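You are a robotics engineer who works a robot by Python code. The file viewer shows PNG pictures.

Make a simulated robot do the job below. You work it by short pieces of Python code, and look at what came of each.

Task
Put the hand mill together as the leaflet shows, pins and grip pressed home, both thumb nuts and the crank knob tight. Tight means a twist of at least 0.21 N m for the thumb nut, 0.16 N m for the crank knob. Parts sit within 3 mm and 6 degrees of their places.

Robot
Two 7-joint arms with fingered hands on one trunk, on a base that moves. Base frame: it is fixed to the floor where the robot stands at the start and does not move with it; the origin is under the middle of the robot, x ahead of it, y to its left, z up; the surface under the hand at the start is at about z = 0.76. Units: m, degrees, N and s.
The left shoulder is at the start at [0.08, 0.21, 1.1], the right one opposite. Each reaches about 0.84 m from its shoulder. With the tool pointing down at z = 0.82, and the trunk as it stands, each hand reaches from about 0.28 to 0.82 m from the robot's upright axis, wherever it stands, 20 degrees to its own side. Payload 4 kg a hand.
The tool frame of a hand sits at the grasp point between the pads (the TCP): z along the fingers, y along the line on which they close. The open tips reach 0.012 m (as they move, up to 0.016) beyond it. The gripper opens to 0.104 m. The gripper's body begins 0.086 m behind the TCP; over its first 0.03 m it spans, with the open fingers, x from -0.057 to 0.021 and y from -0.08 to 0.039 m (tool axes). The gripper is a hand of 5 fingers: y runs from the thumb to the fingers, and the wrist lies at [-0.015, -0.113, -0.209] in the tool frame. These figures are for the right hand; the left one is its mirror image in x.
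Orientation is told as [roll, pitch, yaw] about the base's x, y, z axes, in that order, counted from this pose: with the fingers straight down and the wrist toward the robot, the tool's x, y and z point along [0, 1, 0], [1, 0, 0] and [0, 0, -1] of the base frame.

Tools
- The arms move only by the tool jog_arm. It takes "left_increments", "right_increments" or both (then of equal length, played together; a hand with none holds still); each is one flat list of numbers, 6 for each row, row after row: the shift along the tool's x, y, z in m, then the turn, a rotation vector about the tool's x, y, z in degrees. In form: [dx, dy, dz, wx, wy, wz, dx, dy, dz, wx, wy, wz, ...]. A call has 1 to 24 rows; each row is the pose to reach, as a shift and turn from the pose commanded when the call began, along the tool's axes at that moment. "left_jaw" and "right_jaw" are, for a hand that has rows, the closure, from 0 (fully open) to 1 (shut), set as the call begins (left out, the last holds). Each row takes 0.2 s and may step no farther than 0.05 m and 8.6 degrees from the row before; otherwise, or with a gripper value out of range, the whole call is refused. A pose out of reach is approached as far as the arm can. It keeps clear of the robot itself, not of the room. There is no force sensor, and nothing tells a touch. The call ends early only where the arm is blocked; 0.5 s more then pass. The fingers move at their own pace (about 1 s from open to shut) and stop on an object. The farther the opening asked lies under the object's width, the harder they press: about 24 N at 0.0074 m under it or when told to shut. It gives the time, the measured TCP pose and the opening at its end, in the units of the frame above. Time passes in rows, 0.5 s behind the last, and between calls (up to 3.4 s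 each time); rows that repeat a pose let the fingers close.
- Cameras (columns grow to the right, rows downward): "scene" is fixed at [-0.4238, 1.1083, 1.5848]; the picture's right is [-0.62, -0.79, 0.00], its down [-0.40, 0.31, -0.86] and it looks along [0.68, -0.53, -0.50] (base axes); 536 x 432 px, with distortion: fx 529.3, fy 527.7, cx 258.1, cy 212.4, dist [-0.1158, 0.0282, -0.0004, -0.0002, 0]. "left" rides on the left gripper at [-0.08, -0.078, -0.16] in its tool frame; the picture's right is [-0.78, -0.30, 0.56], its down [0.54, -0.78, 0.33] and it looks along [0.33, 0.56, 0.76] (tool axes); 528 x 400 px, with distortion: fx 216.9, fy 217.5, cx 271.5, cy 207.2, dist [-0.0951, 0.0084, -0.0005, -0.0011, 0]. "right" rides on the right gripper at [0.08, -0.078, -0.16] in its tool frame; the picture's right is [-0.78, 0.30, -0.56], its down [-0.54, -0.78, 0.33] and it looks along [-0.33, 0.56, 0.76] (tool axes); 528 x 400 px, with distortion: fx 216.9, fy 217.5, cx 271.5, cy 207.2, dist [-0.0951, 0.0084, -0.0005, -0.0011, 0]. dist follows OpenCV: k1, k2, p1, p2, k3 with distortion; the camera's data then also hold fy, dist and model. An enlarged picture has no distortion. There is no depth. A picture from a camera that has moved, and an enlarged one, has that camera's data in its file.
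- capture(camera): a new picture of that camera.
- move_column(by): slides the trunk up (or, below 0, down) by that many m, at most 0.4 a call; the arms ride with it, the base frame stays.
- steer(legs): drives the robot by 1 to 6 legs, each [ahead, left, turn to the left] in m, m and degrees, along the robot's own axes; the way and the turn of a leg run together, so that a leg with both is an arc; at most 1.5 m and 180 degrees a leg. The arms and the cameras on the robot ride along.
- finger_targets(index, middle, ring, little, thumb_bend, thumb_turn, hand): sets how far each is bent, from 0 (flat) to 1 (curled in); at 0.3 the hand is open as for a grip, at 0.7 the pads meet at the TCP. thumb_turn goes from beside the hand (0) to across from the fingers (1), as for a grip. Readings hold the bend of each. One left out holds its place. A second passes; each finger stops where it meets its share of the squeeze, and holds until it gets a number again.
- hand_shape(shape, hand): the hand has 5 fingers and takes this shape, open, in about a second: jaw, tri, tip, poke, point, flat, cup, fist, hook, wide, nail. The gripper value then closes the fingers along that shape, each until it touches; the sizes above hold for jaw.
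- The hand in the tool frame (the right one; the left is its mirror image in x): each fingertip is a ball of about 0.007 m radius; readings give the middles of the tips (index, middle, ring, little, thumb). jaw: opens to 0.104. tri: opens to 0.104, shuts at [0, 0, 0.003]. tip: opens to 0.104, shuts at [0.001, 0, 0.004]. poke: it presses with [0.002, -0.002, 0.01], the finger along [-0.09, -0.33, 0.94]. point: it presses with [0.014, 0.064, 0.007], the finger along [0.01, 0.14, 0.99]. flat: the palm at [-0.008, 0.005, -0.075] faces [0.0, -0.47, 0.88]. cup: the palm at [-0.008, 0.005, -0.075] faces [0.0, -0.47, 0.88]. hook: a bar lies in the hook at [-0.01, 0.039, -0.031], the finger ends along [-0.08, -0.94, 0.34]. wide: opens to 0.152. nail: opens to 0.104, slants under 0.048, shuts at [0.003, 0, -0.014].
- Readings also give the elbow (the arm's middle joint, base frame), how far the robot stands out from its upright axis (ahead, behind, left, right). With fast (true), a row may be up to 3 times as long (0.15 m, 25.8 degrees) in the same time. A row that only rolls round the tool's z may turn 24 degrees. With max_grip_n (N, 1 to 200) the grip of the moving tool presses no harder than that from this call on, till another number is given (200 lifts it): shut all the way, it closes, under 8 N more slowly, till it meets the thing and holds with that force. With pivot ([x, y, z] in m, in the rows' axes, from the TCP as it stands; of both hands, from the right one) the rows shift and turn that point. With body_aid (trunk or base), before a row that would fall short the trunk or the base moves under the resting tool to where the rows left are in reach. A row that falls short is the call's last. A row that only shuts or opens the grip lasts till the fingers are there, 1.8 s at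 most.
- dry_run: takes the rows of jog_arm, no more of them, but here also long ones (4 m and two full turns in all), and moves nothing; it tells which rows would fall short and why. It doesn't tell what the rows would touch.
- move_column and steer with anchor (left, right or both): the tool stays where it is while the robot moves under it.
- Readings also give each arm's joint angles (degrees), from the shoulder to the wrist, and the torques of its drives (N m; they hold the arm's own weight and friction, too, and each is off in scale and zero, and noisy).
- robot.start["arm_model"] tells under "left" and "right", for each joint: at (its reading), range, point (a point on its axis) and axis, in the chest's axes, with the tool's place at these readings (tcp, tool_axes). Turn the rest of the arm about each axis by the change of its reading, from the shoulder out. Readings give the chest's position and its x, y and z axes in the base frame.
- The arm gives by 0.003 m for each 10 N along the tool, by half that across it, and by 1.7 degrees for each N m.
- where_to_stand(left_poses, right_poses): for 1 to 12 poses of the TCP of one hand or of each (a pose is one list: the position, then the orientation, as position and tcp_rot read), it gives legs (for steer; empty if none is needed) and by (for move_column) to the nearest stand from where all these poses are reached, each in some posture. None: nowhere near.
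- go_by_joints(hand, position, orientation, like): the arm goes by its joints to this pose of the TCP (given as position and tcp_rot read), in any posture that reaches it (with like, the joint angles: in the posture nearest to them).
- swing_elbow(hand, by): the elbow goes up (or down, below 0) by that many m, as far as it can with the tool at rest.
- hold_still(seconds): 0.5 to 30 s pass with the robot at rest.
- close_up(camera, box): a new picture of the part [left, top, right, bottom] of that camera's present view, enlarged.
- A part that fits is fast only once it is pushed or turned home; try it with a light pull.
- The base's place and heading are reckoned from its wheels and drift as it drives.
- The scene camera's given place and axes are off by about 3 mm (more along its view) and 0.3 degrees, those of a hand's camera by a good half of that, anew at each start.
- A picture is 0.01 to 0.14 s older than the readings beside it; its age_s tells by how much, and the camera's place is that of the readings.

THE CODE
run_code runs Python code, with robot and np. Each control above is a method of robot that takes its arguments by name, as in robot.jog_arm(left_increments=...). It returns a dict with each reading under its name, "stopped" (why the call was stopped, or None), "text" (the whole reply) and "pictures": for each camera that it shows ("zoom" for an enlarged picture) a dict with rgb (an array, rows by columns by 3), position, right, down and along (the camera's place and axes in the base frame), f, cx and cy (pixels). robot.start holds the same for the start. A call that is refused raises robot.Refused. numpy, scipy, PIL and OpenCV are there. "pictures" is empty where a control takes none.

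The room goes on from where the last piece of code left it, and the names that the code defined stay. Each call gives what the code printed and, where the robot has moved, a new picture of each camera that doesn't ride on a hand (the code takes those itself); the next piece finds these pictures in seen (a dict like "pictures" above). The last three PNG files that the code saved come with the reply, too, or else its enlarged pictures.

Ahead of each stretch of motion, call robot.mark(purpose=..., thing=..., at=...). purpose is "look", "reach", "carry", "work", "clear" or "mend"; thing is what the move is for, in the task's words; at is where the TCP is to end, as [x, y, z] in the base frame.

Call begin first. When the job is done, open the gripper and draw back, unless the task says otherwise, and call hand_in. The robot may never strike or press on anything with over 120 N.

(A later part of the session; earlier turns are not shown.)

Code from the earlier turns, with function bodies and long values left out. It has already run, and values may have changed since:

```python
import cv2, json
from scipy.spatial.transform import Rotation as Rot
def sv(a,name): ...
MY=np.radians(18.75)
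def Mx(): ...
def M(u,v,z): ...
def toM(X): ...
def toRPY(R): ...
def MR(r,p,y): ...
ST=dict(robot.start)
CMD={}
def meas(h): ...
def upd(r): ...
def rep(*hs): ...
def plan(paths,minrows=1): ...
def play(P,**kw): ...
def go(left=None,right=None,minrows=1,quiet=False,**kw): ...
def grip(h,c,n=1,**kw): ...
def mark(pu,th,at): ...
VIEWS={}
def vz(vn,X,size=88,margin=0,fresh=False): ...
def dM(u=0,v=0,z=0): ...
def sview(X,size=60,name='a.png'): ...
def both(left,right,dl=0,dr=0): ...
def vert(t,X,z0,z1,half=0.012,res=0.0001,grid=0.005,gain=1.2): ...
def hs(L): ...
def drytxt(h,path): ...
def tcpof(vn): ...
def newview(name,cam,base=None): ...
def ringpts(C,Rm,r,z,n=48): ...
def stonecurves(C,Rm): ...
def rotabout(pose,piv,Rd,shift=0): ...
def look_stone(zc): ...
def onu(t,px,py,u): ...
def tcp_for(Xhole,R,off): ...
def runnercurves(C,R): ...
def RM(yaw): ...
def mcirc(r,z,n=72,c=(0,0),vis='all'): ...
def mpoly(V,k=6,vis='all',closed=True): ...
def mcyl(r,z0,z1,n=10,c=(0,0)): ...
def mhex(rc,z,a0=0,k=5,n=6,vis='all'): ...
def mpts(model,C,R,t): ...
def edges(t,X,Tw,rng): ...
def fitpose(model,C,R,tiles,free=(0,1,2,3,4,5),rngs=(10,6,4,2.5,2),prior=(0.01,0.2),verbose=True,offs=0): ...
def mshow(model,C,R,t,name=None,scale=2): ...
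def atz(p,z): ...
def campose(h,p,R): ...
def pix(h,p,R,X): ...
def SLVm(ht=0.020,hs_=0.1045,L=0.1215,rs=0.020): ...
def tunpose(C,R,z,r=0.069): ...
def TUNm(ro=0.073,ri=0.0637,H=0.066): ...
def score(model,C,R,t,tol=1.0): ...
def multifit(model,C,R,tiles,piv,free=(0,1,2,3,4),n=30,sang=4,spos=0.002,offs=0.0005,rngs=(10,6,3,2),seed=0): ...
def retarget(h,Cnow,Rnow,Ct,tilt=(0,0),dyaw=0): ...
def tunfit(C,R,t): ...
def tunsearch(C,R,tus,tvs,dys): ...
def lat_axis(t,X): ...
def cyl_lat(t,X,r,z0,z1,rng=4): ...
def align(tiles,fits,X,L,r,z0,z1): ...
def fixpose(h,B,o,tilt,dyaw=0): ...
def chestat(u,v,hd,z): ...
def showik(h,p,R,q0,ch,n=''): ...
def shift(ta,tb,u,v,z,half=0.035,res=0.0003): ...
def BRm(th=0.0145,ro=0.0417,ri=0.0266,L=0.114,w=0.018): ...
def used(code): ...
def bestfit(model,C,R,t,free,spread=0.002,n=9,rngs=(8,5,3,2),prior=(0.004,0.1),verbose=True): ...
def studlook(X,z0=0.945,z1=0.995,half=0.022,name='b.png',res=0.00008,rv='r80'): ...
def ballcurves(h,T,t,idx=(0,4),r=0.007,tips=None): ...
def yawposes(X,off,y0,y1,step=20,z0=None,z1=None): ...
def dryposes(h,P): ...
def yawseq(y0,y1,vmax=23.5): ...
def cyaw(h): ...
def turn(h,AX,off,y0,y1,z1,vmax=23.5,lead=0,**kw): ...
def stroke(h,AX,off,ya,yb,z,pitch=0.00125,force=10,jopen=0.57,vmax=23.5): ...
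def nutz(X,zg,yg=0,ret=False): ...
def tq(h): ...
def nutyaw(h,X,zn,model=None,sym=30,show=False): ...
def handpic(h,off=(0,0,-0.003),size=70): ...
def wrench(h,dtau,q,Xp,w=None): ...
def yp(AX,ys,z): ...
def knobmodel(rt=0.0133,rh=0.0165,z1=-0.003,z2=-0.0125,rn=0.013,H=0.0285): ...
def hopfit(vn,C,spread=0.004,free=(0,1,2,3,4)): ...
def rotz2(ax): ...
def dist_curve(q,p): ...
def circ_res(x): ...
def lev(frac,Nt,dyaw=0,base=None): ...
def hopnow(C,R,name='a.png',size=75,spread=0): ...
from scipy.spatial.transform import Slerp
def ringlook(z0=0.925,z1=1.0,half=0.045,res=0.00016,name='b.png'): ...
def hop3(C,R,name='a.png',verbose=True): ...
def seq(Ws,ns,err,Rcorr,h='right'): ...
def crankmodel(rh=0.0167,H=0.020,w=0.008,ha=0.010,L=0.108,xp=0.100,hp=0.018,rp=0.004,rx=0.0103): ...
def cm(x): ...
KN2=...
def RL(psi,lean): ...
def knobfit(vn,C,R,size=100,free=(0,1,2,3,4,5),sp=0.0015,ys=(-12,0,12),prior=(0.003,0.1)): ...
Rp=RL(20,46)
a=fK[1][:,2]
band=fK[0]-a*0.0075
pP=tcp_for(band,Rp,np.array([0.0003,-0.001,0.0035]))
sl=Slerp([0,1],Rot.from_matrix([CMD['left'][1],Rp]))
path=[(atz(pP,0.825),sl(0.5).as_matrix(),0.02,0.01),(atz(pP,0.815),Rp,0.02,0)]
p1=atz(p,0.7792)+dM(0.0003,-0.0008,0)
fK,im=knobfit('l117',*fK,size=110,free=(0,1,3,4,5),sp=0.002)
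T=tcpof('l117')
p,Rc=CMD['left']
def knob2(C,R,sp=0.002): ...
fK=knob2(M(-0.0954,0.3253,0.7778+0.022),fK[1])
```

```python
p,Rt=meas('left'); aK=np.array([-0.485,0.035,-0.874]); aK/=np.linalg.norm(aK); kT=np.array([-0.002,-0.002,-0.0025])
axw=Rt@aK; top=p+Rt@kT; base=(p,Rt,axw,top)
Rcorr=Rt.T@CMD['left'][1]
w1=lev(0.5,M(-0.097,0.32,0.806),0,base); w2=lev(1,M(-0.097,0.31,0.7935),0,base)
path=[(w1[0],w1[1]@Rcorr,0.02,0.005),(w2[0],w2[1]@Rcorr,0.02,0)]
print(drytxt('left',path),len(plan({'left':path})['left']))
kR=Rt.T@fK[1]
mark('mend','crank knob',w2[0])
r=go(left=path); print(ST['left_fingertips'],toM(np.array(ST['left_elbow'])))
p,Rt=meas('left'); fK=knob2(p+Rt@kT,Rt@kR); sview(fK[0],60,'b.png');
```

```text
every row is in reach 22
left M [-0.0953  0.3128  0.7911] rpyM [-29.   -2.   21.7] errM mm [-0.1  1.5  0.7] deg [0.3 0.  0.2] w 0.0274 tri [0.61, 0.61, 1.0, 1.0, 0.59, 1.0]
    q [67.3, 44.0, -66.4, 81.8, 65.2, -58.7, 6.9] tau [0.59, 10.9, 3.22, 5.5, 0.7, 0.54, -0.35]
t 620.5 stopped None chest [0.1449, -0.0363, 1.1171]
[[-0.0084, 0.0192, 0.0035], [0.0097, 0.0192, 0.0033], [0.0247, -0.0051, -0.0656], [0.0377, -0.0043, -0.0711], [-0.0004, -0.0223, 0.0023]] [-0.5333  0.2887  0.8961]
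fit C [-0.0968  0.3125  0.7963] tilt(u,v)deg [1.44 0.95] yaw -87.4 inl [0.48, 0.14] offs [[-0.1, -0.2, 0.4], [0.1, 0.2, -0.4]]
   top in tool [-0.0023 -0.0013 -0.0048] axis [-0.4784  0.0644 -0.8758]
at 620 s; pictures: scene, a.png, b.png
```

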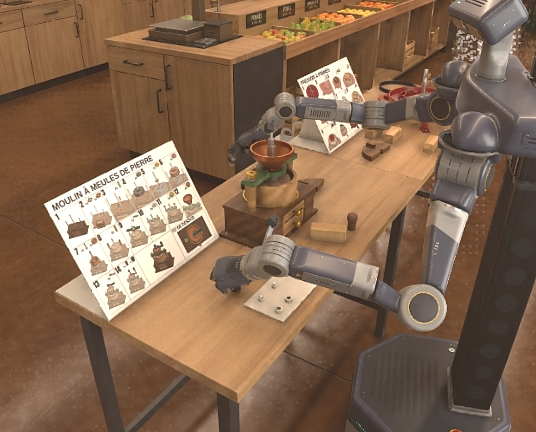

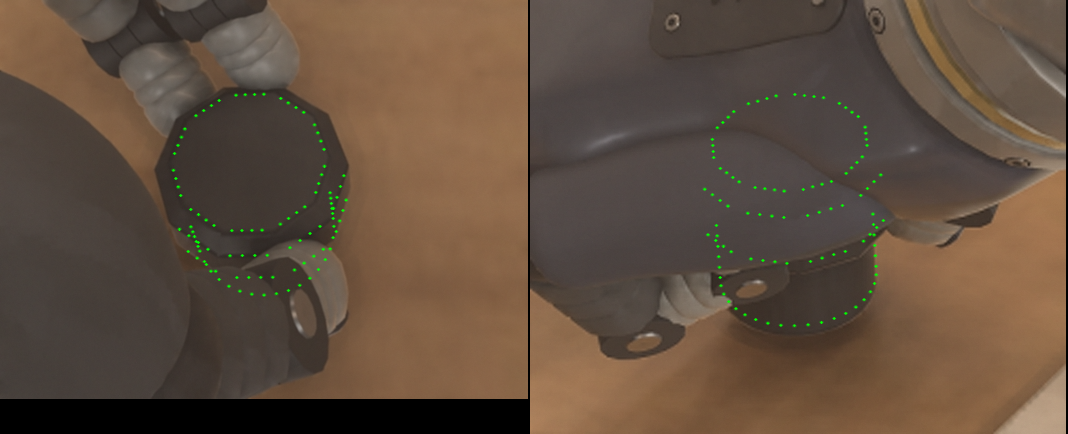

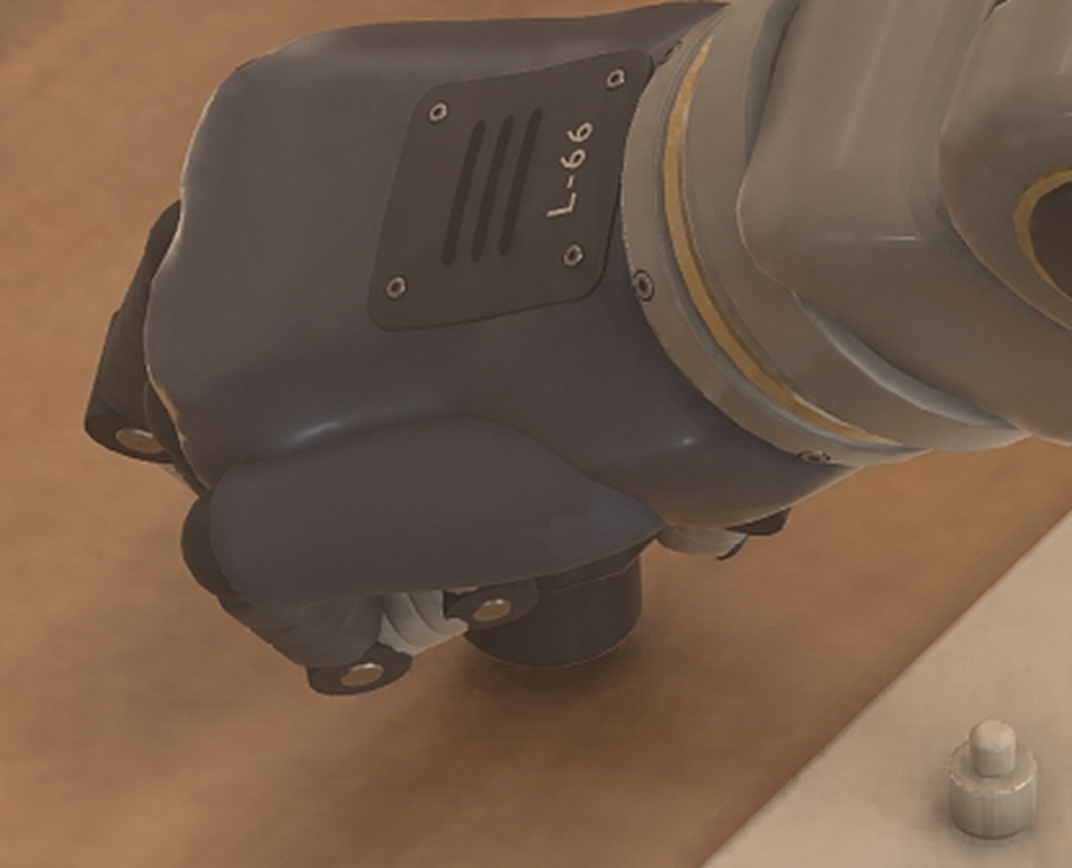

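```python
p,Rc=CMD['left']; p1=p+dM(0,0,-0.0075)
mark('mend','crank knob',p1)
r=go(left=[(p1,Rc,0.003,0)]); 
RO=MR(0,-12,-22); pO=M(-0.14,0.17,0.97)
pl=[(p1+dM(0,0,0.003),Rc,0.002,0.0005),(p1+dM(0,0.004,0.035),Rc,0.015,0.015),(pO,RO,0.04,0)]
RC=MR(0,0,19.5); pc=atz(CMD['right'][0]+RC@np.array([-0.0035,0.0005,0]),0.7745)
pr=[(atz(pc,0.80),RC,0.012,0.005),(pc,RC,0.008,0)]
print(drytxt('left',pl))
mark('reach','crank',pc)
r=play(both(pl,pr,0,4),left_jaw=0.53,right_jaw=0.7); rep(); print(ST['right_fingertips'])
CRK=crankmodel(0.017,0.020,0.0075,0.0105,0.110,0.1035,0.018,0.003,0.0102)
CRH=CRK[:6]
newview('r118','right'); T=tcpof('r118'); t=vz('r118',M(0.191,-0.158,0.775),130,fresh=True)
fC=bestfit(CRH,M(0.1881,-0.1484,0.7795),RM(-70.3),t,free=(0,1,5)); print('hub in tool',T[1].T@(fC[0]-T[0]),T[1].T@fC[1][:,0],toM(T[0])); mshow(CRH,*fC,t,'a.png',2)
ts=sview(M(-0.097,0.312,0.778),30,None); fK=bestfit(KN2,M(-0.097,0.312,0.788),fK[1]@rotz2(fK[1].T@[0,0,1.]),ts,free=(0,1,5)); mshow(KN2,*fK,ts,'b.png',1);
```

```text
left M [-0.0954  0.3132  0.7843] rpyM [-29.1  -2.2  21.7] errM mm [-0.2  1.9  1.4] deg [ 0.3 -0.2  0.2] w 0.0275 tri [0.61, 0.62, 1.0, 1.0, 0.58, 1.0]
    q [67.3, 43.3, -66.5, 81.2, 65.2, -58.1, 5.9] tau [0.86, 9.79, 2.65, 4.15, 0.38, 0.2, -0.42]
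t 621.4 stopped None chest [0.1447, -0.0367, 1.1172]
every row is in reach
left M [-0.1387  0.1703  0.9689] rpyM [  0.1 -11.8 -21.8] errM mm [ 1.3  0.3 -1.1] deg [0.2 0.1 0.2] w 0.0488 tri [0.51, 0.51, 0.95, 0.96, 0.51, 1.0]
    q [61.0, 64.5, -62.5, 113.9, 73.5, -74.9, 0.8] tau [1.43, 9.45, 4.04, 1.57, 0.2, 0.7, -0.3]
right M [ 0.2003 -0.1829  0.7745] rpyM [ 0.4 -0.1 19.7] errM mm [-0.   1.3  0. ] deg [0.4 0.  0.2] w 0.0308 tri [0.57, 0.58, 0.95, 0.96, 0.58, 1.0]
    q [38.0, 63.4, -71.6, 56.2, 48.4, -53.0, 16.8] tau [-1.59, 12.06, 6.36, 4.92, 0.1, 0.57, -0.09]
t 624.3 stopped None chest [0.1473, -0.0357, 1.1181]
[[0.0098, 0.0229, 0.0038], [-0.0093, 0.0221, 0.0045], [-0.0255, -0.0073, -0.0546], [-0.0369, -0.0078, -0.0616], [-0.0006, -0.0225, 0.0038]]
fit C [ 0.1891 -0.1492  0.7795] tilt(u,v)deg [0. 0.] yaw -69.9 inl [0.5]
hub in tool [ 0.0352  0.0003 -0.0052] [-1.      0.0072 -0.0065] [ 0.2006 -0.1824  0.774 ]
fit C [-0.0947  0.3117  0.788 ] tilt(u,v)deg [-0.  0.] yaw -91.9 inl [0.15]
at 624 s; pictures: scene, a.png, b.png
```

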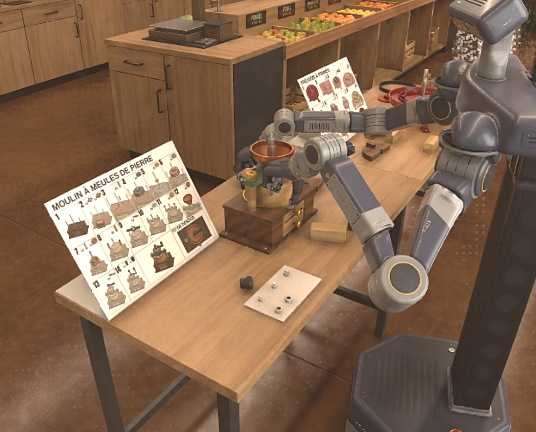

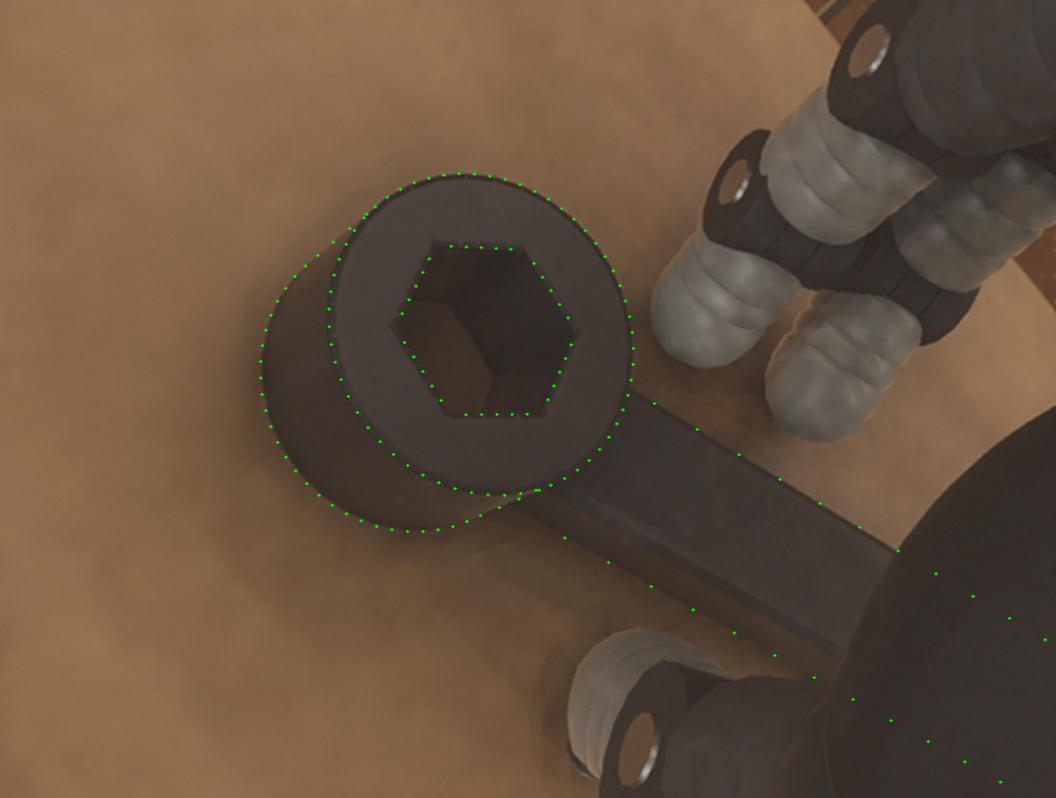

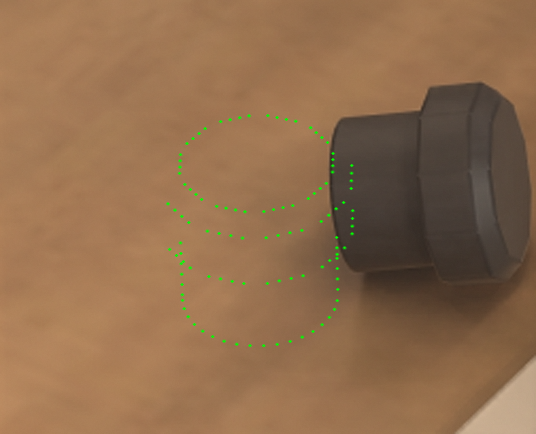

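```python
p,Rc=CMD['right']; p1=atz(p,0.7703)
mark('reach','crank',p1)
r=go(right=[(p1,Rc,0.003,0)])
r=grip('right',1.0,max_grip_n=16)
mark('carry','crank',p1+dM(0,0,0.025))
r=go(right=[(p1+dM(0,0,0.008),Rc,0.004,0.002),(p1+dM(0,0,0.025),Rc,0.010,0)]); print(ST['right_fingertips'])
def crankfit(C,R,name='a.png',size=130,model=None):
    model=model or CRH
    newview('rc','right'); T=tcpof('rc'); t=vz('rc',C+R@np.array([0.008,0,-0.005]),size,fresh=True); res=[]
    for tx in (-4,0,4):
        for ty in (-4,0,4):
            R1=R@Rot.from_rotvec(np.radians([tx,ty,0])).as_matrix()
            f=bestfit(model,C,R1,t,free=(0,1,3,4,5),spread=0.001,verbose=False) if False else fitpose(model,C,R1,[t],rngs=(10,6,4,2),prior=(0.003,0.15),verbose=False); res.append((score(model,*f,t),f))
    res.sort(key=lambda x:-x[0]); f=fitpose(model,*res[0][1],[t],rngs=(2,),prior=(0.003,0.15))
    print('  score',round(res[0][0],2),'hub in tool',T[1].T@(f[0]-T[0]),'arm',T[1].T@f[1][:,0],'up',T[1].T@f[1][:,2]); mshow(model,*f,t,name,2); return f
p,Rt=meas('right'); fC=crankfit(p+Rt@np.array([0.0352,0.0003,-0.0087]),fC[1])
```

```text
right M [ 0.1994 -0.1824  0.7712] rpyM [ 0.4 -0.1 19.5] errM mm [-0.9  1.8  0.9] deg [0.4 0.  0.1] w 0.031 tri [0.58, 0.58, 0.95, 0.96, 0.58, 1.0]
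    q [37.9, 63.2, -71.6, 56.1, 48.1, -52.7, 16.9] tau [-2.99, 9.64, 5.48, 4.05, 0.24, 0.41, -0.08]
t 624.9 stopped None chest [0.1469, -0.0359, 1.1181]
right M [ 0.1999 -0.1813  0.7718] rpyM [ 0.4 -0.2 19.7] errM mm [-0.4  2.9  1.5] deg [ 0.4 -0.1  0.2] w 0.0179 tri [0.65, 0.64, 0.95, 0.96, 0.62, 1.0]
    q [37.8, 63.2, -71.6, 56.1, 48.2, -52.8, 16.9] tau [-2.12, 10.81, 5.34, 3.89, 0.16, 0.29, -0.2]
t 625.6 stopped None chest [0.1466, -0.0354, 1.1175]
    tips [[0.0086, 0.0141, 0.0036], [-0.0095, 0.015, 0.0043], [-0.0255, -0.0073, -0.0546], [-0.0369, -0.0078, -0.0616], [-0.0001, -0.0186, 0.0031]]
right M [ 0.1989 -0.1837  0.7946] rpyM [ 0.4 -0.2 19.5] errM mm [-1.5  0.5 -0.7] deg [ 0.4 -0.1  0.1] w 0.0105 tri [0.67, 0.67, 1.0, 1.0, 0.65, 1.0]
    q [38.5, 64.8, -70.5, 58.5, 48.6, -56.0, 17.3] tau [-1.84, 12.75, 7.53, 4.71, 0.04, 0.86, -0.11]
t 627.2 stopped None chest [0.1465, -0.0347, 1.1175]
[[0.0079, 0.0107, 0.0035], [-0.0097, 0.0113, 0.0032], [-0.0244, -0.005, -0.0641], [-0.0359, -0.0069, -0.0698], [-0.0012, -0.0153, 0.0034]]
fit C [ 0.1872 -0.1511  0.8005] tilt(u,v)deg [ 3.01 -1.75] yaw -60.1 inl [0.52]
  score 0.57 hub in tool [ 0.0325 -0.0004 -0.006 ] arm [-0.9833  0.1769  0.0432] up [-0.0364  0.0415 -0.9985]
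at 627 s; pictures: scene, a.png
```

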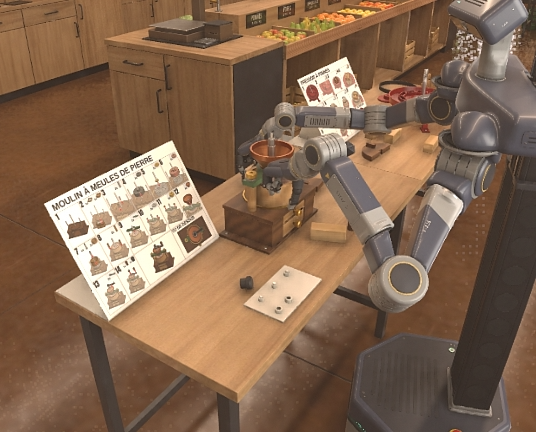

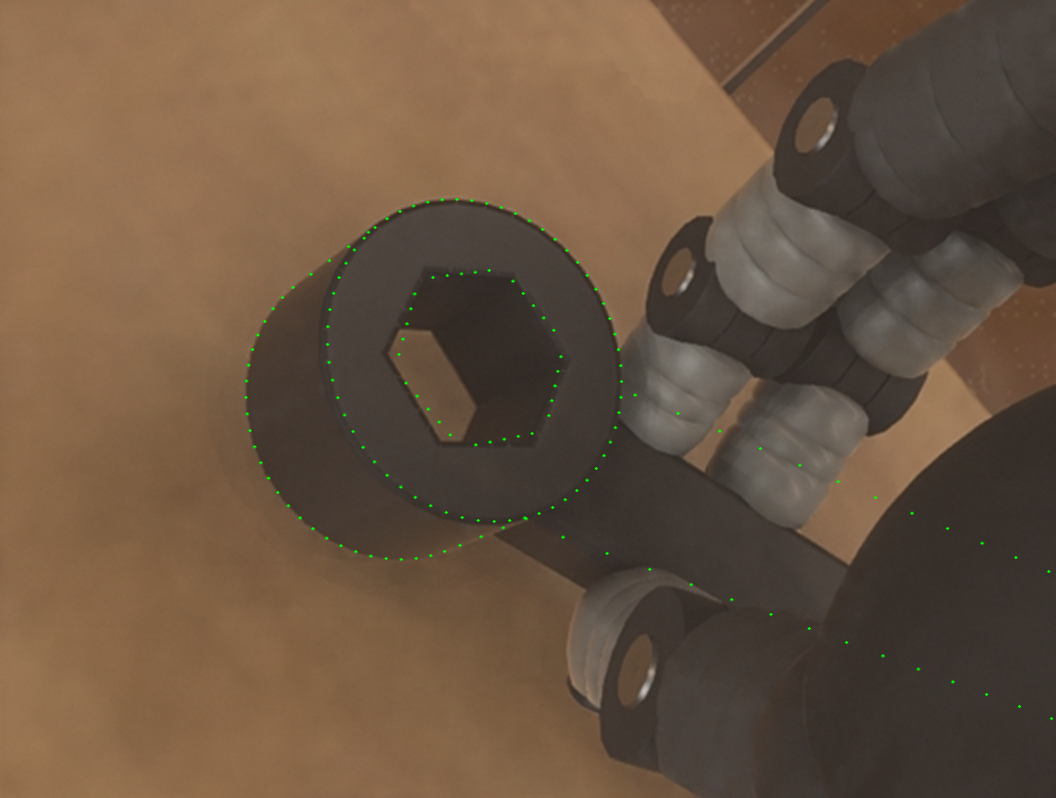

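```python
HUB=[CRK[0],CRK[2],CRK[3]]; HUBX=CRK[:4]
armN=[mpoly([[0.018,-0.0075,-0.020],[0.028,-0.0075,-0.020]],4,'all',False),mpoly([[0.018,0.0075,-0.0095],[0.062,0.0075,-0.0095]],10,'all',False)]
CRN=HUBX+armN
def crankfit(C,R,name='a.png',size=110,new=True):
    if new: newview('rc','right')
    T=tcpof('rc'); t=vz('rc',C+R@np.array([0.008,0,-0.005]),size,fresh=True); res=[]
    for tx in (-4,0,4):
        for ty in (-4,0,4):
            for d in (-0.0015,0.0015):
                R1=R@Rot.from_rotvec(np.radians([tx,ty,0])).as_matrix()
                f=fitpose(HUB,C+T[1]@[0,d,0],R1,[t],free=(0,1,2,3,4),rngs=(14,10,6,4,2),prior=(0.004,0.15),verbose=False); res.append((score(HUB,*f,t),f))
    res.sort(key=lambda x:-x[0]); f0=res[0][1]; res=[]
    for y in range(-8,9,2):
        f=fitpose(CRN,f0[0],f0[1]@Rot.from_euler('z',y,degrees=True).as_matrix(),[t],rngs=(4,3,2),prior=(0.003,0.15),verbose=False); res.append((score(CRN,*f,t),f))
    res.sort(key=lambda x:-x[0]); f=fitpose(CRN,*res[0][1],[t],rngs=(2,),prior=(0.003,0.15))
    print('  score',round(res[0][0],2),'hub in tool',T[1].T@(f[0]-T[0]),'arm',T[1].T@f[1][:,0],'up',T[1].T@f[1][:,2]); mshow(CRN,*f,t,name,2); return f
fC=crankfit(fC[0],RM(-70),new=False)
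t=vz('rc',meas('right')[0],75,fresh=True); im=np.clip(t['rgb'].astype(float)*2,0,255).astype(np.uint8); sv(cv2.resize(im,None,fx=2,fy=2,interpolation=cv2.INTER_CUBIC),'b.png')
# the same fit on the picture before the grasp, for comparison
VIEWS['rc0']=VIEWS['r118']; t=VIEWS['r118']['tiles'][0]; T=tcpof('r118'); f=fitpose(CRN,M(0.1891,-0.1492,0.7795),RM(-70),[t],rngs=(3,2),prior=(0.004,0.15)); print(T[1].T@(f[0]-T[0]),T[1].T@f[1][:,2])
```

```text
fit C [ 0.1873 -0.151   0.8003] tilt(u,v)deg [ 3.   -1.37] yaw -69.9 inl [0.63]
  score 0.69 hub in tool [ 0.0325 -0.0002 -0.0058] arm [-0.9995  0.0079  0.0305] up [-0.0301  0.0434 -0.9986]
fit C [ 0.1891 -0.1492  0.779 ] tilt(u,v)deg [-1.38  0.2 ] yaw -70.3 inl [0.82]
[ 0.0352  0.0003 -0.0048] [ 0.0179 -0.0195 -0.9996]
at 627 s; pictures: a.png, b.png
```

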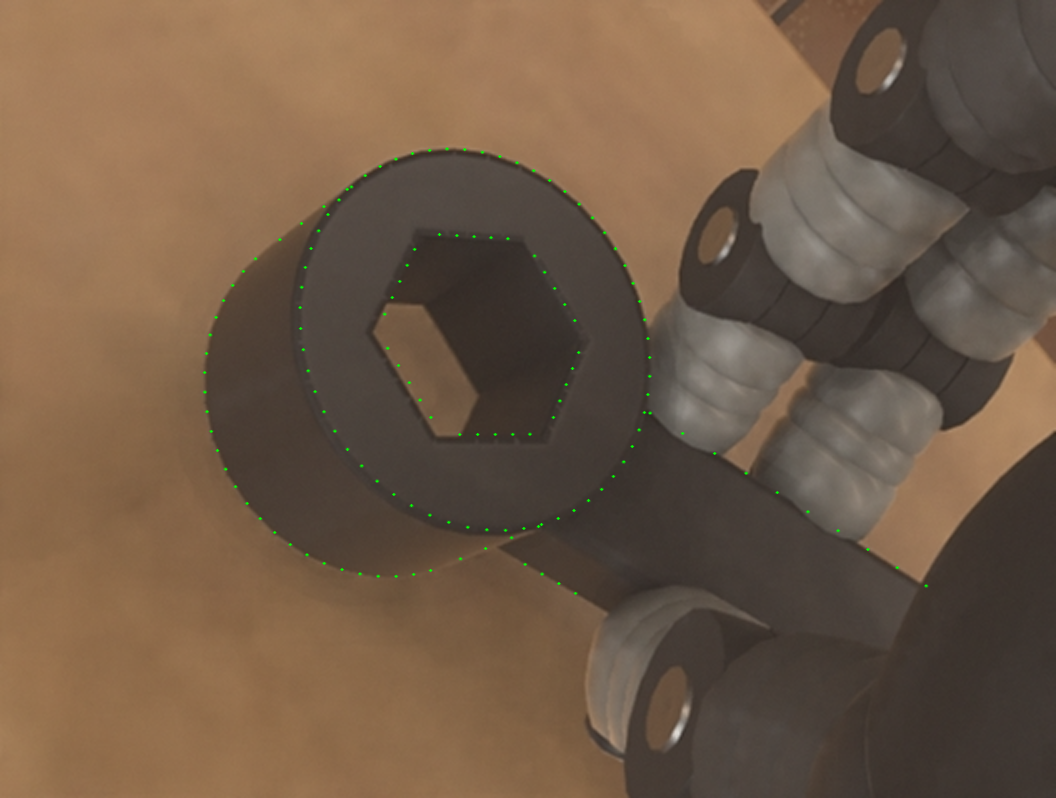

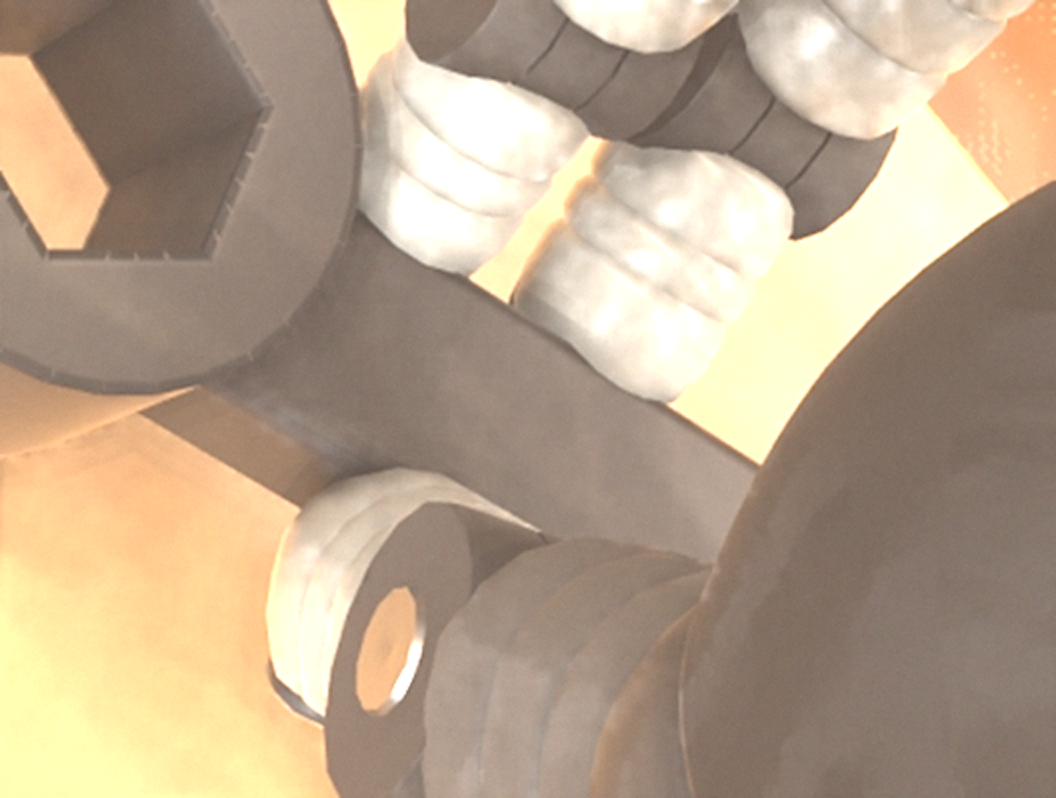

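```python
p,Rc=CMD['right']; p1=atz(p,0.7738)
mark('mend','crank',p1)
r=go(right=[(p1+dM(0,0,0.005),Rc,0.009,0.001),(p1,Rc,0.003,0)],quiet=True)
p2=atz(p1+Rc@np.array([-0.003,0,0]),0.7722)
r=play({'right':[(p1,Rc),(p1,Rc),(p2,Rc)]},right_jaw=0.80); rep('right'); print(ST['right_fingertips'])
fC=crankfit(M(0.1875,-0.151,0.7795),RM(-70))
```

```text
right M [ 0.1998 -0.1838  0.7725] rpyM [ 0.5 -0.1 19.8] errM mm [-1.5  3.2  0.3] deg [0.5 0.1 0.3] w 0.0207 tri [0.62, 0.62, 0.96, 0.97, 0.62, 1.0]
    q [38.0, 62.8, -70.6, 56.0, 47.8, -53.1, 16.0] tau [-1.36, 11.28, 6.01, 4.04, 0.07, 0.26, -0.18]
t 630.1 stopped None chest [0.1456, -0.0358, 1.1174]
[[0.0079, 0.0177, 0.0042], [-0.0091, 0.0174, 0.0043], [-0.0255, -0.0075, -0.0575], [-0.0354, -0.0087, -0.0634], [0.0009, -0.0176, 0.0023]]
fit C [ 0.1867 -0.1497  0.7777] tilt(u,v)deg [1.81 0.13] yaw -69.9 inl [0.65]
  score 0.69 hub in tool [ 0.0355 -0.0007 -0.0057] arm [-1.      0.0076  0.0002] up [ 0.0001  0.0312 -0.9995]
at 630 s; pictures: scene, a.png
```

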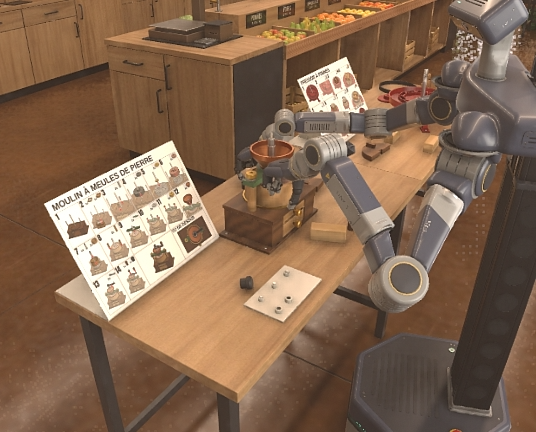

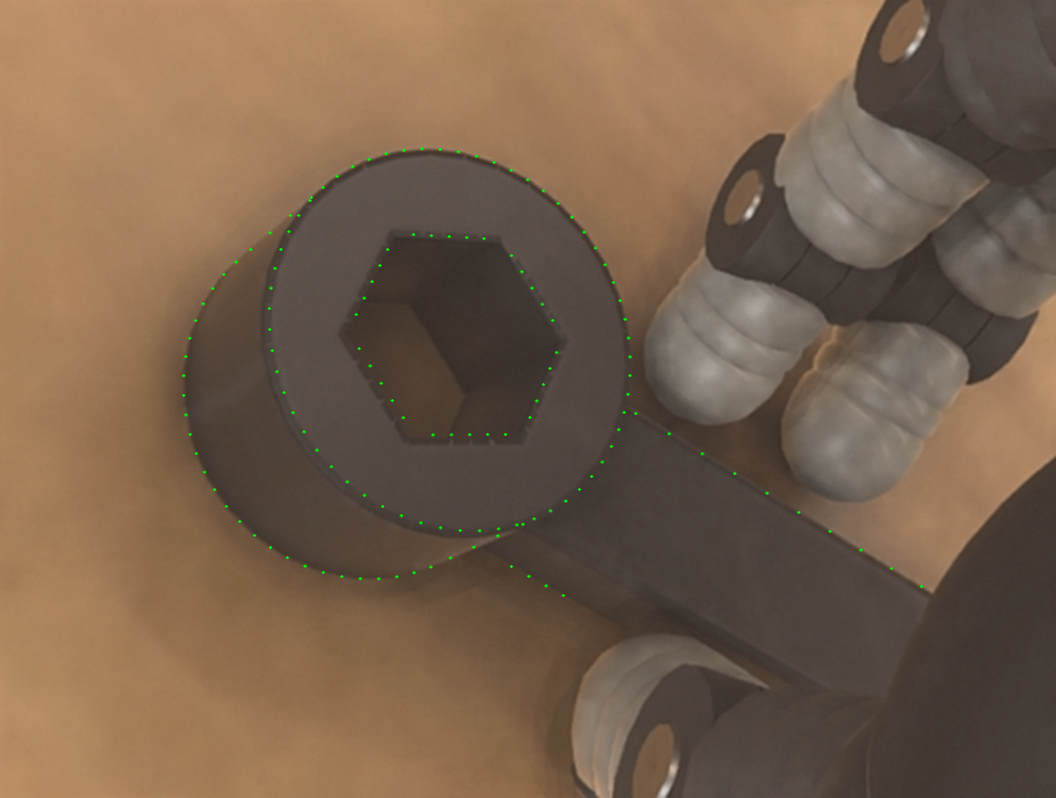

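```python
p,Rc=CMD['right']
mark('reach','crank',atz(p,0.7695))
r=grip('right',1.0,max_grip_n=3)
r=go(right=[(atz(p,0.7690),Rc,0.0015,0)]); print(ST['right_fingertips'])
r=play({'right':[CMD['right']]*3},max_grip_n=22); rep('right'); print(ST['right_fingertips'])
fC=crankfit(M(0.187,-0.150,0.7795),RM(-70))
```

```text
right M [ 0.1998 -0.1843  0.7724] rpyM [ 0.4 -0.2 19.5] errM mm [-1.6  2.7  0.2] deg [ 0.4 -0.1  0.1] w 0.0133 tri [0.65, 0.65, 0.97, 0.99, 0.65, 1.0]
    q [38.0, 62.8, -70.6, 56.0, 47.8, -53.1, 16.0] tau [-2.06, 11.63, 6.1, 4.2, 0.08, 0.47, -0.14]
t 631.4 stopped None chest [0.1455, -0.036, 1.1174]
    tips [[0.0092, 0.013, 0.0041], [-0.0086, 0.0124, 0.0027], [-0.0251, -0.0075, -0.0588], [-0.0363, -0.0087, -0.0653], [0.0002, -0.0148, 0.0037]]
right M [ 0.1998 -0.1841  0.7723] rpyM [ 0.4 -0.2 19.5] errM mm [-1.5  2.9  3.3] deg [ 0.4 -0.1  0.1] w 0.0131 tri [0.66, 0.66, 0.99, 0.99, 0.65, 1.0]
    q [38.0, 62.7, -70.6, 55.9, 47.9, -53.0, 15.9] tau [-2.05, 9.58, 5.42, 3.52, 0.0, 0.35, -0.25]
t 631.8 stopped None chest [0.1452, -0.036, 1.1175]
[[0.0092, 0.013, 0.0041], [-0.0086, 0.0124, 0.0027], [-0.0246, -0.0058, -0.0607], [-0.0371, -0.0066, -0.0665], [0.0002, -0.0148, 0.0037]]
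right M [ 0.1995 -0.1842  0.772 ] rpyM [ 0.5 -0.1 19.5] errM mm [-1.9  2.8  3. ] deg [0.5 0.1 0.1] w 0.0113 tri [0.67, 0.67, 1.0, 1.0, 0.65, 1.0]
    q [37.9, 62.8, -70.5, 55.8, 48.0, -53.1, 15.8] tau [-1.92, 10.47, 5.29, 3.75, -0.12, 0.49, -0.16]
t 632.7 stopped None chest [0.1451, -0.0361, 1.1174]
[[0.0091, 0.0111, 0.0036], [-0.0095, 0.0119, 0.0024], [-0.025, -0.004, -0.0651], [-0.0366, -0.0057, -0.0695], [0.0, -0.0138, 0.0029]]
fit C [ 0.186  -0.1501  0.7779] tilt(u,v)deg [ 1.74 -0.54] yaw -69.1 inl [0.6]
  score 0.7 hub in tool [ 0.0357 -0.001  -0.0064] arm [-0.9997  0.0211  0.0108] up [-0.0102  0.0241 -0.9997]
at 633 s; pictures: scene, a.png
```

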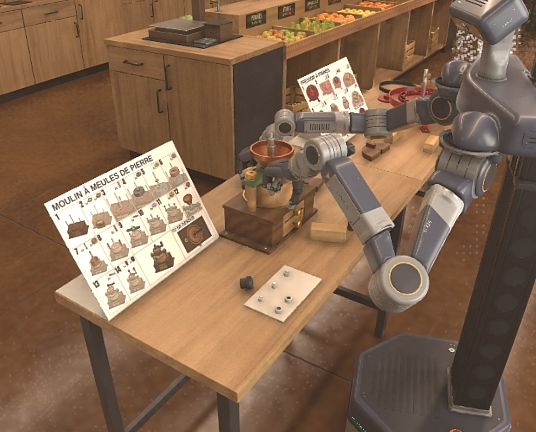

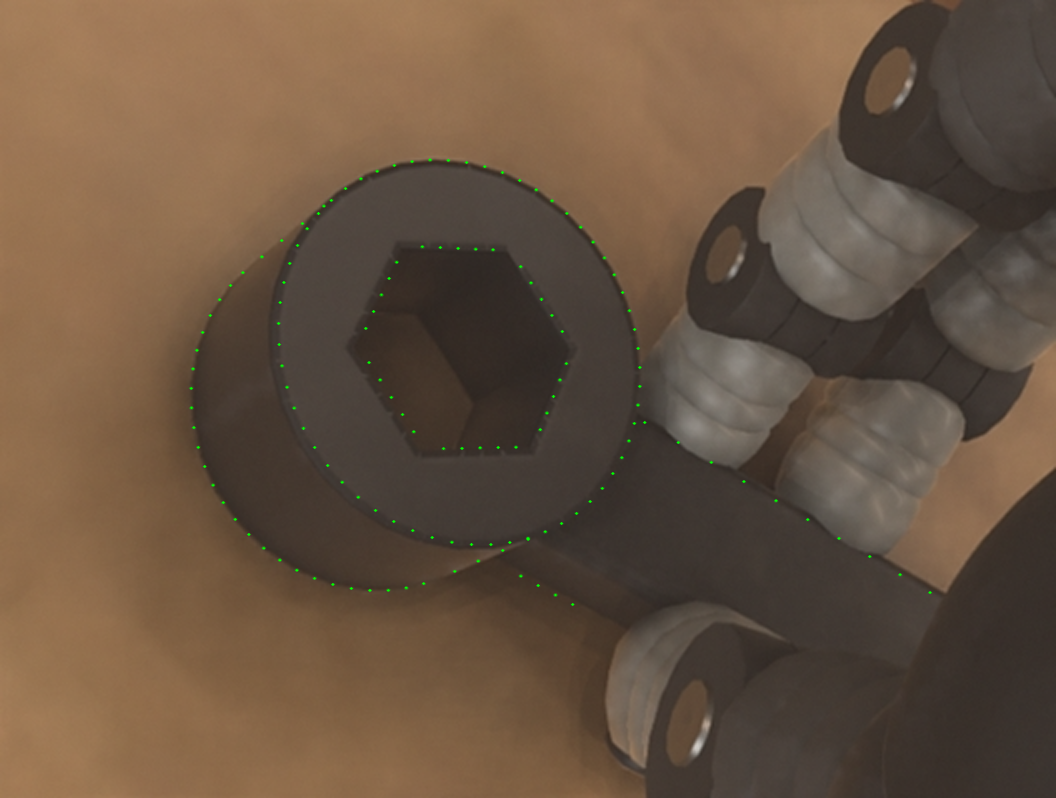

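```python
p,Rc=CMD['right']
r=go(right=[(atz(p,0.7635),Rc,0.0015,0)],max_grip_n=2); print(ST['right_fingertips'])
fC=crankfit(M(0.187,-0.150,0.7795),RM(-70))
```

```text
right M [ 0.2016 -0.1838  0.7722] rpyM [ 0.4 -0.3 19.5] errM mm [0.2 3.2 8.7] deg [ 0.5 -0.1  0.1] w 0.0123 tri [0.66, 0.66, 1.0, 1.0, 0.65, 1.0]
    q [37.4, 62.8, -70.3, 54.9, 48.1, -52.7, 15.4] tau [-3.64, 5.94, 1.68, 2.24, 0.39, -0.41, -0.29]
t 634.0 stopped None chest [0.144, -0.037, 1.1177]
[[0.0087, 0.0119, 0.005], [-0.0086, 0.0134, 0.0045], [-0.0246, -0.006, -0.0633], [-0.0355, -0.0067, -0.0682], [-0.0003, -0.0152, 0.0023]]
fit C [ 0.1872 -0.1494  0.7777] tilt(u,v)deg [ 1.76 -0.06] yaw -69.4 inl [0.62]
  score 0.67 hub in tool [ 0.0355 -0.001  -0.0058] arm [-0.9999  0.0163  0.0036] up [-0.0031  0.0305 -0.9995]
at 634 s; pictures: scene, a.png
```

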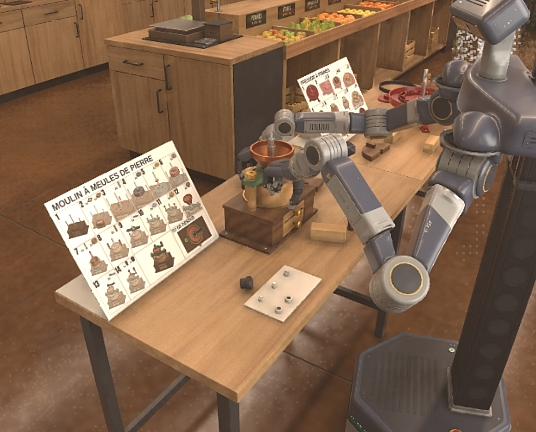

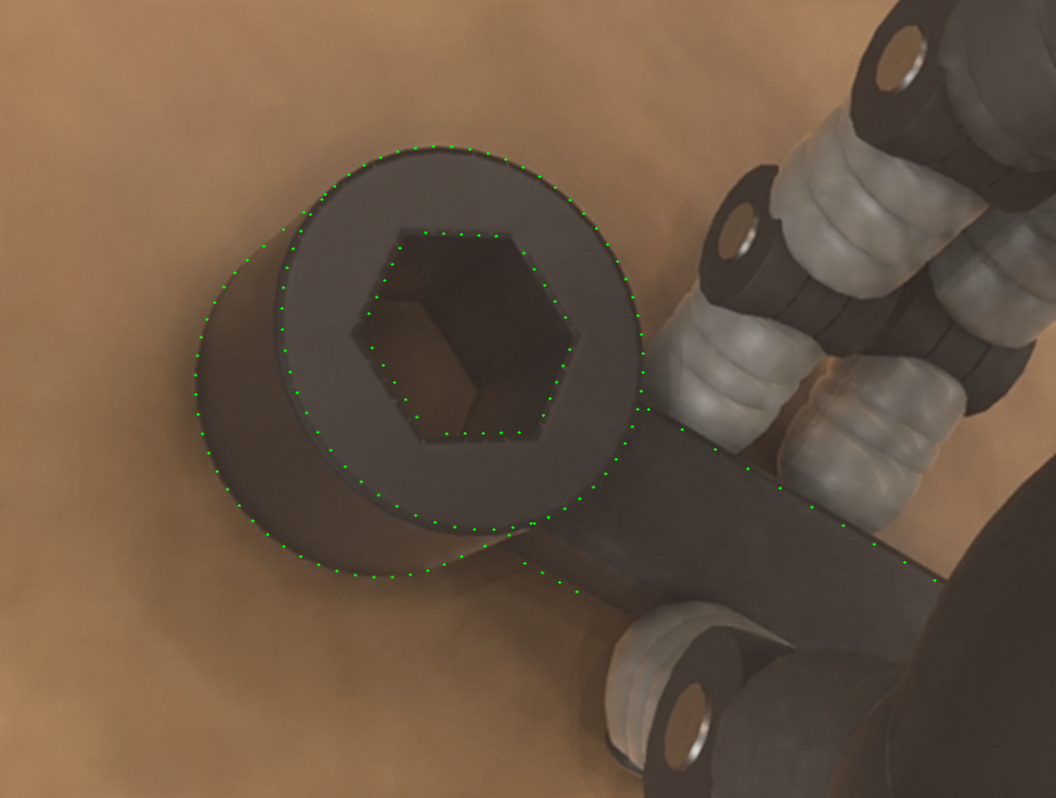

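```python
p,Rc=CMD['right']
r=play({'right':[(atz(p,0.7650),Rc),(atz(p,0.7665),Rc),(atz(p,0.768),Rc),(atz(p,0.769),Rc),(atz(p,0.7695),Rc)]},max_grip_n=20); rep('right'); print(ST['right_fingertips'])
mark('carry','crank',atz(p,0.785))
r=go(right=[(atz(p,0.784),Rc,0.004,0)]); print(ST['right_fingertips'])
fC=crankfit(M(0.187,-0.150,0.7915),RM(-70)); tA=VIEWS['rc']['tiles'][-1]
r=robot.hold_still(seconds=2.5); upd(r); print(ST['right_fingertips'])
fC2=crankfit(fC[0],fC[1],'b.png'); tB=VIEWS['rc']['tiles'][-1]
```

```text
right M [ 0.2002 -0.1833  0.7721] rpyM [ 0.4  0.  19.8] errM mm [-1.2  3.7  2.6] deg [0.4 0.1 0.2] w 0.0112 tri [0.67, 0.67, 1.0, 1.0, 0.65, 1.0]
    q [38.0, 63.5, -71.8, 55.5, 49.1, -52.6, 16.1] tau [-1.18, 10.09, 5.1, 3.49, -0.17, 0.51, -0.1]
t 635.1 stopped None chest [0.1447, -0.0362, 1.1177]
[[0.0078, 0.0121, 0.0036], [-0.0104, 0.0119, 0.0025], [-0.0258, -0.0046, -0.0645], [-0.0373, -0.0054, -0.0697], [-0.0008, -0.0131, 0.0028]]
right M [ 0.2002 -0.1861  0.7842] rpyM [ 0.4 -0.1 19.5] errM mm [-1.2  0.9  0.2] deg [0.4 0.  0.1] w 0.0111 tri [0.66, 0.67, 1.0, 1.0, 0.65, 1.0]
    q [38.7, 64.3, -71.2, 57.4, 48.9, -54.5, 16.7] tau [-2.05, 12.8, 7.41, 4.82, 0.07, 0.87, -0.12]
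t 636.4 stopped None chest [0.1467, -0.0358, 1.1168]
[[0.0078, 0.0121, 0.0036], [-0.0104, 0.0119, 0.0025], [-0.0258, -0.0046, -0.0645], [-0.0373, -0.0054, -0.0697], [0.0002, -0.0127, 0.0029]]
fit C [ 0.1899 -0.1518  0.7893] tilt(u,v)deg [1.9  1.23] yaw -63.2 inl [0.57]
  score 0.69 hub in tool [ 0.0353  0.002  -0.0052] arm [-0.992   0.126  -0.0109] up [ 0.0163  0.0419 -0.999 ]
[[0.0078, 0.0121, 0.0036], [-0.0104, 0.0119, 0.0025], [-0.0258, -0.0046, -0.0645], [-0.0373, -0.0054, -0.0697], [0.0002, -0.0127, 0.0029]]
fit C [ 0.1895 -0.1522  0.789 ] tilt(u,v)deg [2.02 1.31] yaw -71.4 inl [0.58]
  score 0.7 hub in tool [ 0.035   0.0015 -0.0051] arm [-0.9997 -0.017  -0.018 ] up [ 0.0173  0.0442 -0.9989]
at 639 s; pictures: scene, a.png, b.png
```

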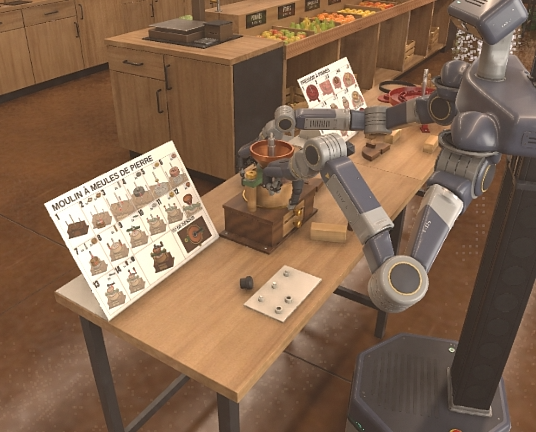

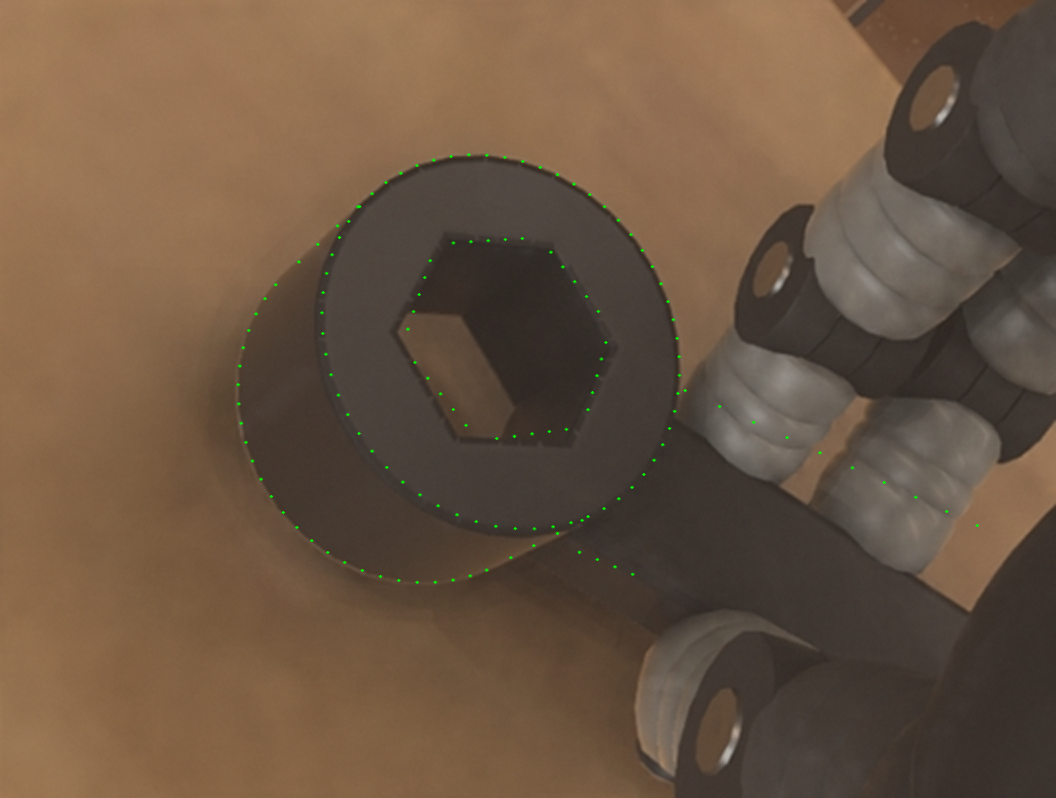

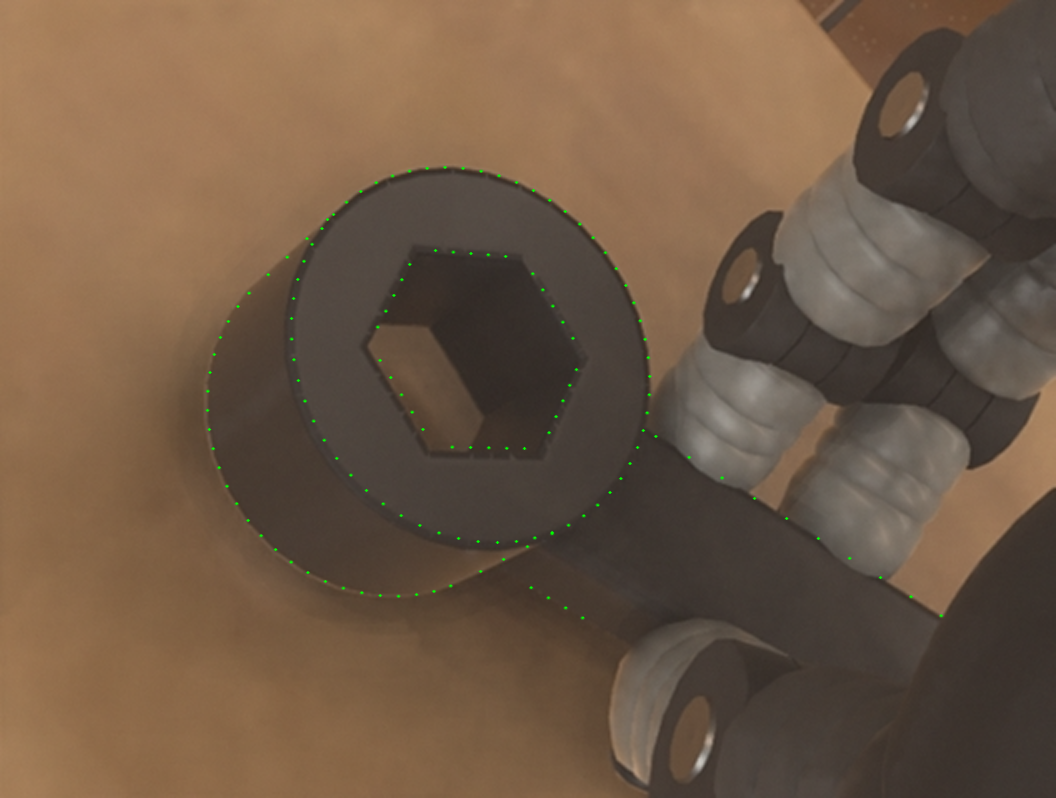

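```python
p,Rt=meas('right'); cT=np.array([0.0351,0.0017,-0.0066])
cR=np.column_stack([[-1,-0.017,-0.018],[0,0,0],[0.0173,0.014,-1]]); cR[:,0]/=np.linalg.norm(cR[:,0]); cR[:,2]-=cR[:,0]*(cR[:,0]@cR[:,2]); cR[:,2]/=np.linalg.norm(cR[:,2]); cR[:,1]=np.cross(cR[:,2],cR[:,0])
Rcorr=Rt.T@CMD['right'][1]
Rf=RM(-104)@cR.T; print(toRPY(Rf)-[0,0,np.degrees(MY)])
pf=tcp_for(M(0,0,1.0735),Rf,cT); Rf=Rf@Rcorr
sl=Slerp([0,1],Rot.from_matrix([CMD['right'][1],Rf]))
pr=[(M(0.18,-0.19,0.825),sl(0.05).as_matrix(),0.016,0.02),(M(0.145,-0.19,0.92),sl(0.25).as_matrix(),0.028,0.04),(M(0.095,-0.15,1.065),sl(0.6).as_matrix(),0.032,0.05),(pf+dM(0.015,-0.02,0.008),sl(0.97).as_matrix(),0.028,0.015),(pf,Rf,0.012,0)]
print(drytxt('right',pr),len(plan({'right':pr})['right']))
print([tuple(toM(pp+RR@cT).round(3).tolist()) for pp,RR in plan({'right':pr})['right']])
mark('carry','crank',pf)
r=go(right=pr); print(ST['right_fingertips'])
p,Rt=meas('right'); fC=crankfit(p+Rt@cT,Rt@cR)
def hexlook(z0=1.005,z1=1.08,half=0.03,res=0.00011,name='b.png'):
    newview('lh','left'); X=M(0,0,(z0+z1)/2)
    t1=vz('lh',X,70,fresh=True); t2=sview(X,40,None)
    print('e',[(lat_axis(t,X)@Mx())[:2].round(2) for t in (t1,t2)])
    sv(hs([vert(t,M(0,0,0),z0,z1,half,res,0.005,1.6) for t in (t1,t2)]),name); return t1,t2
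t1,t2=hexlook()
```

```text
[  1.0176  -0.8024 -13.0261]
every row is in reach 19
[(0.185, -0.154, 0.803), (0.178, -0.155, 0.817), (0.172, -0.156, 0.832), (0.163, -0.156, 0.855), (0.155, -0.156, 0.881), (0.146, -0.155, 0.908), (0.138, -0.152, 0.934), (0.129, -0.145, 0.964), (0.12, -0.137, 0.993), (0.111, -0.129, 1.022), (0.101, -0.119, 1.048), (0.089, -0.105, 1.065), (0.074, -0.088, 1.074), (0.057, -0.069, 1.076), (0.04, -0.049, 1.078), (0.022, -0.029, 1.08), (0.013, -0.017, 1.079), (0.006, -0.008, 1.076), (0.0, 0.0, 1.073)]
right M [-0.0107 -0.0337  1.0679] rpyM [  0.8  -0.6 -12.8] errM mm [-1.3 -0.   1.6] deg [ 0.2 -0.   0.3] w 0.0095 tri [0.67, 0.67, 1.0, 1.0, 0.65, 1.0]
    q [17.0, 108.3, -76.5, 84.9, 68.5, -109.2, 92.7] tau [-1.19, 10.12, 8.06, 0.63, -0.86, -0.23, -0.05]
t 643.9 stopped None chest [0.1467, -0.0346, 1.1174]
[[0.0089, 0.0112, 0.0038], [-0.0091, 0.0112, 0.0025], [-0.0258, -0.0046, -0.0645], [-0.0373, -0.0054, -0.0697], [-0.0005, -0.0139, 0.0028]]
fit C [-0.0046  0.0019  1.0737] tilt(u,v)deg [-1.1  -0.68] yaw -101.1 inl [0.69]
  score 0.71 hub in tool [ 0.0358 -0.0025 -0.007 ] arm [-0.9995  0.0318  0.0021] up [-0.0024 -0.0064 -1.    ]
e [array([-0.45, -0.89]), array([-0.85, -0.53])]
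at 644 s; pictures: scene, a.png, b.png
```

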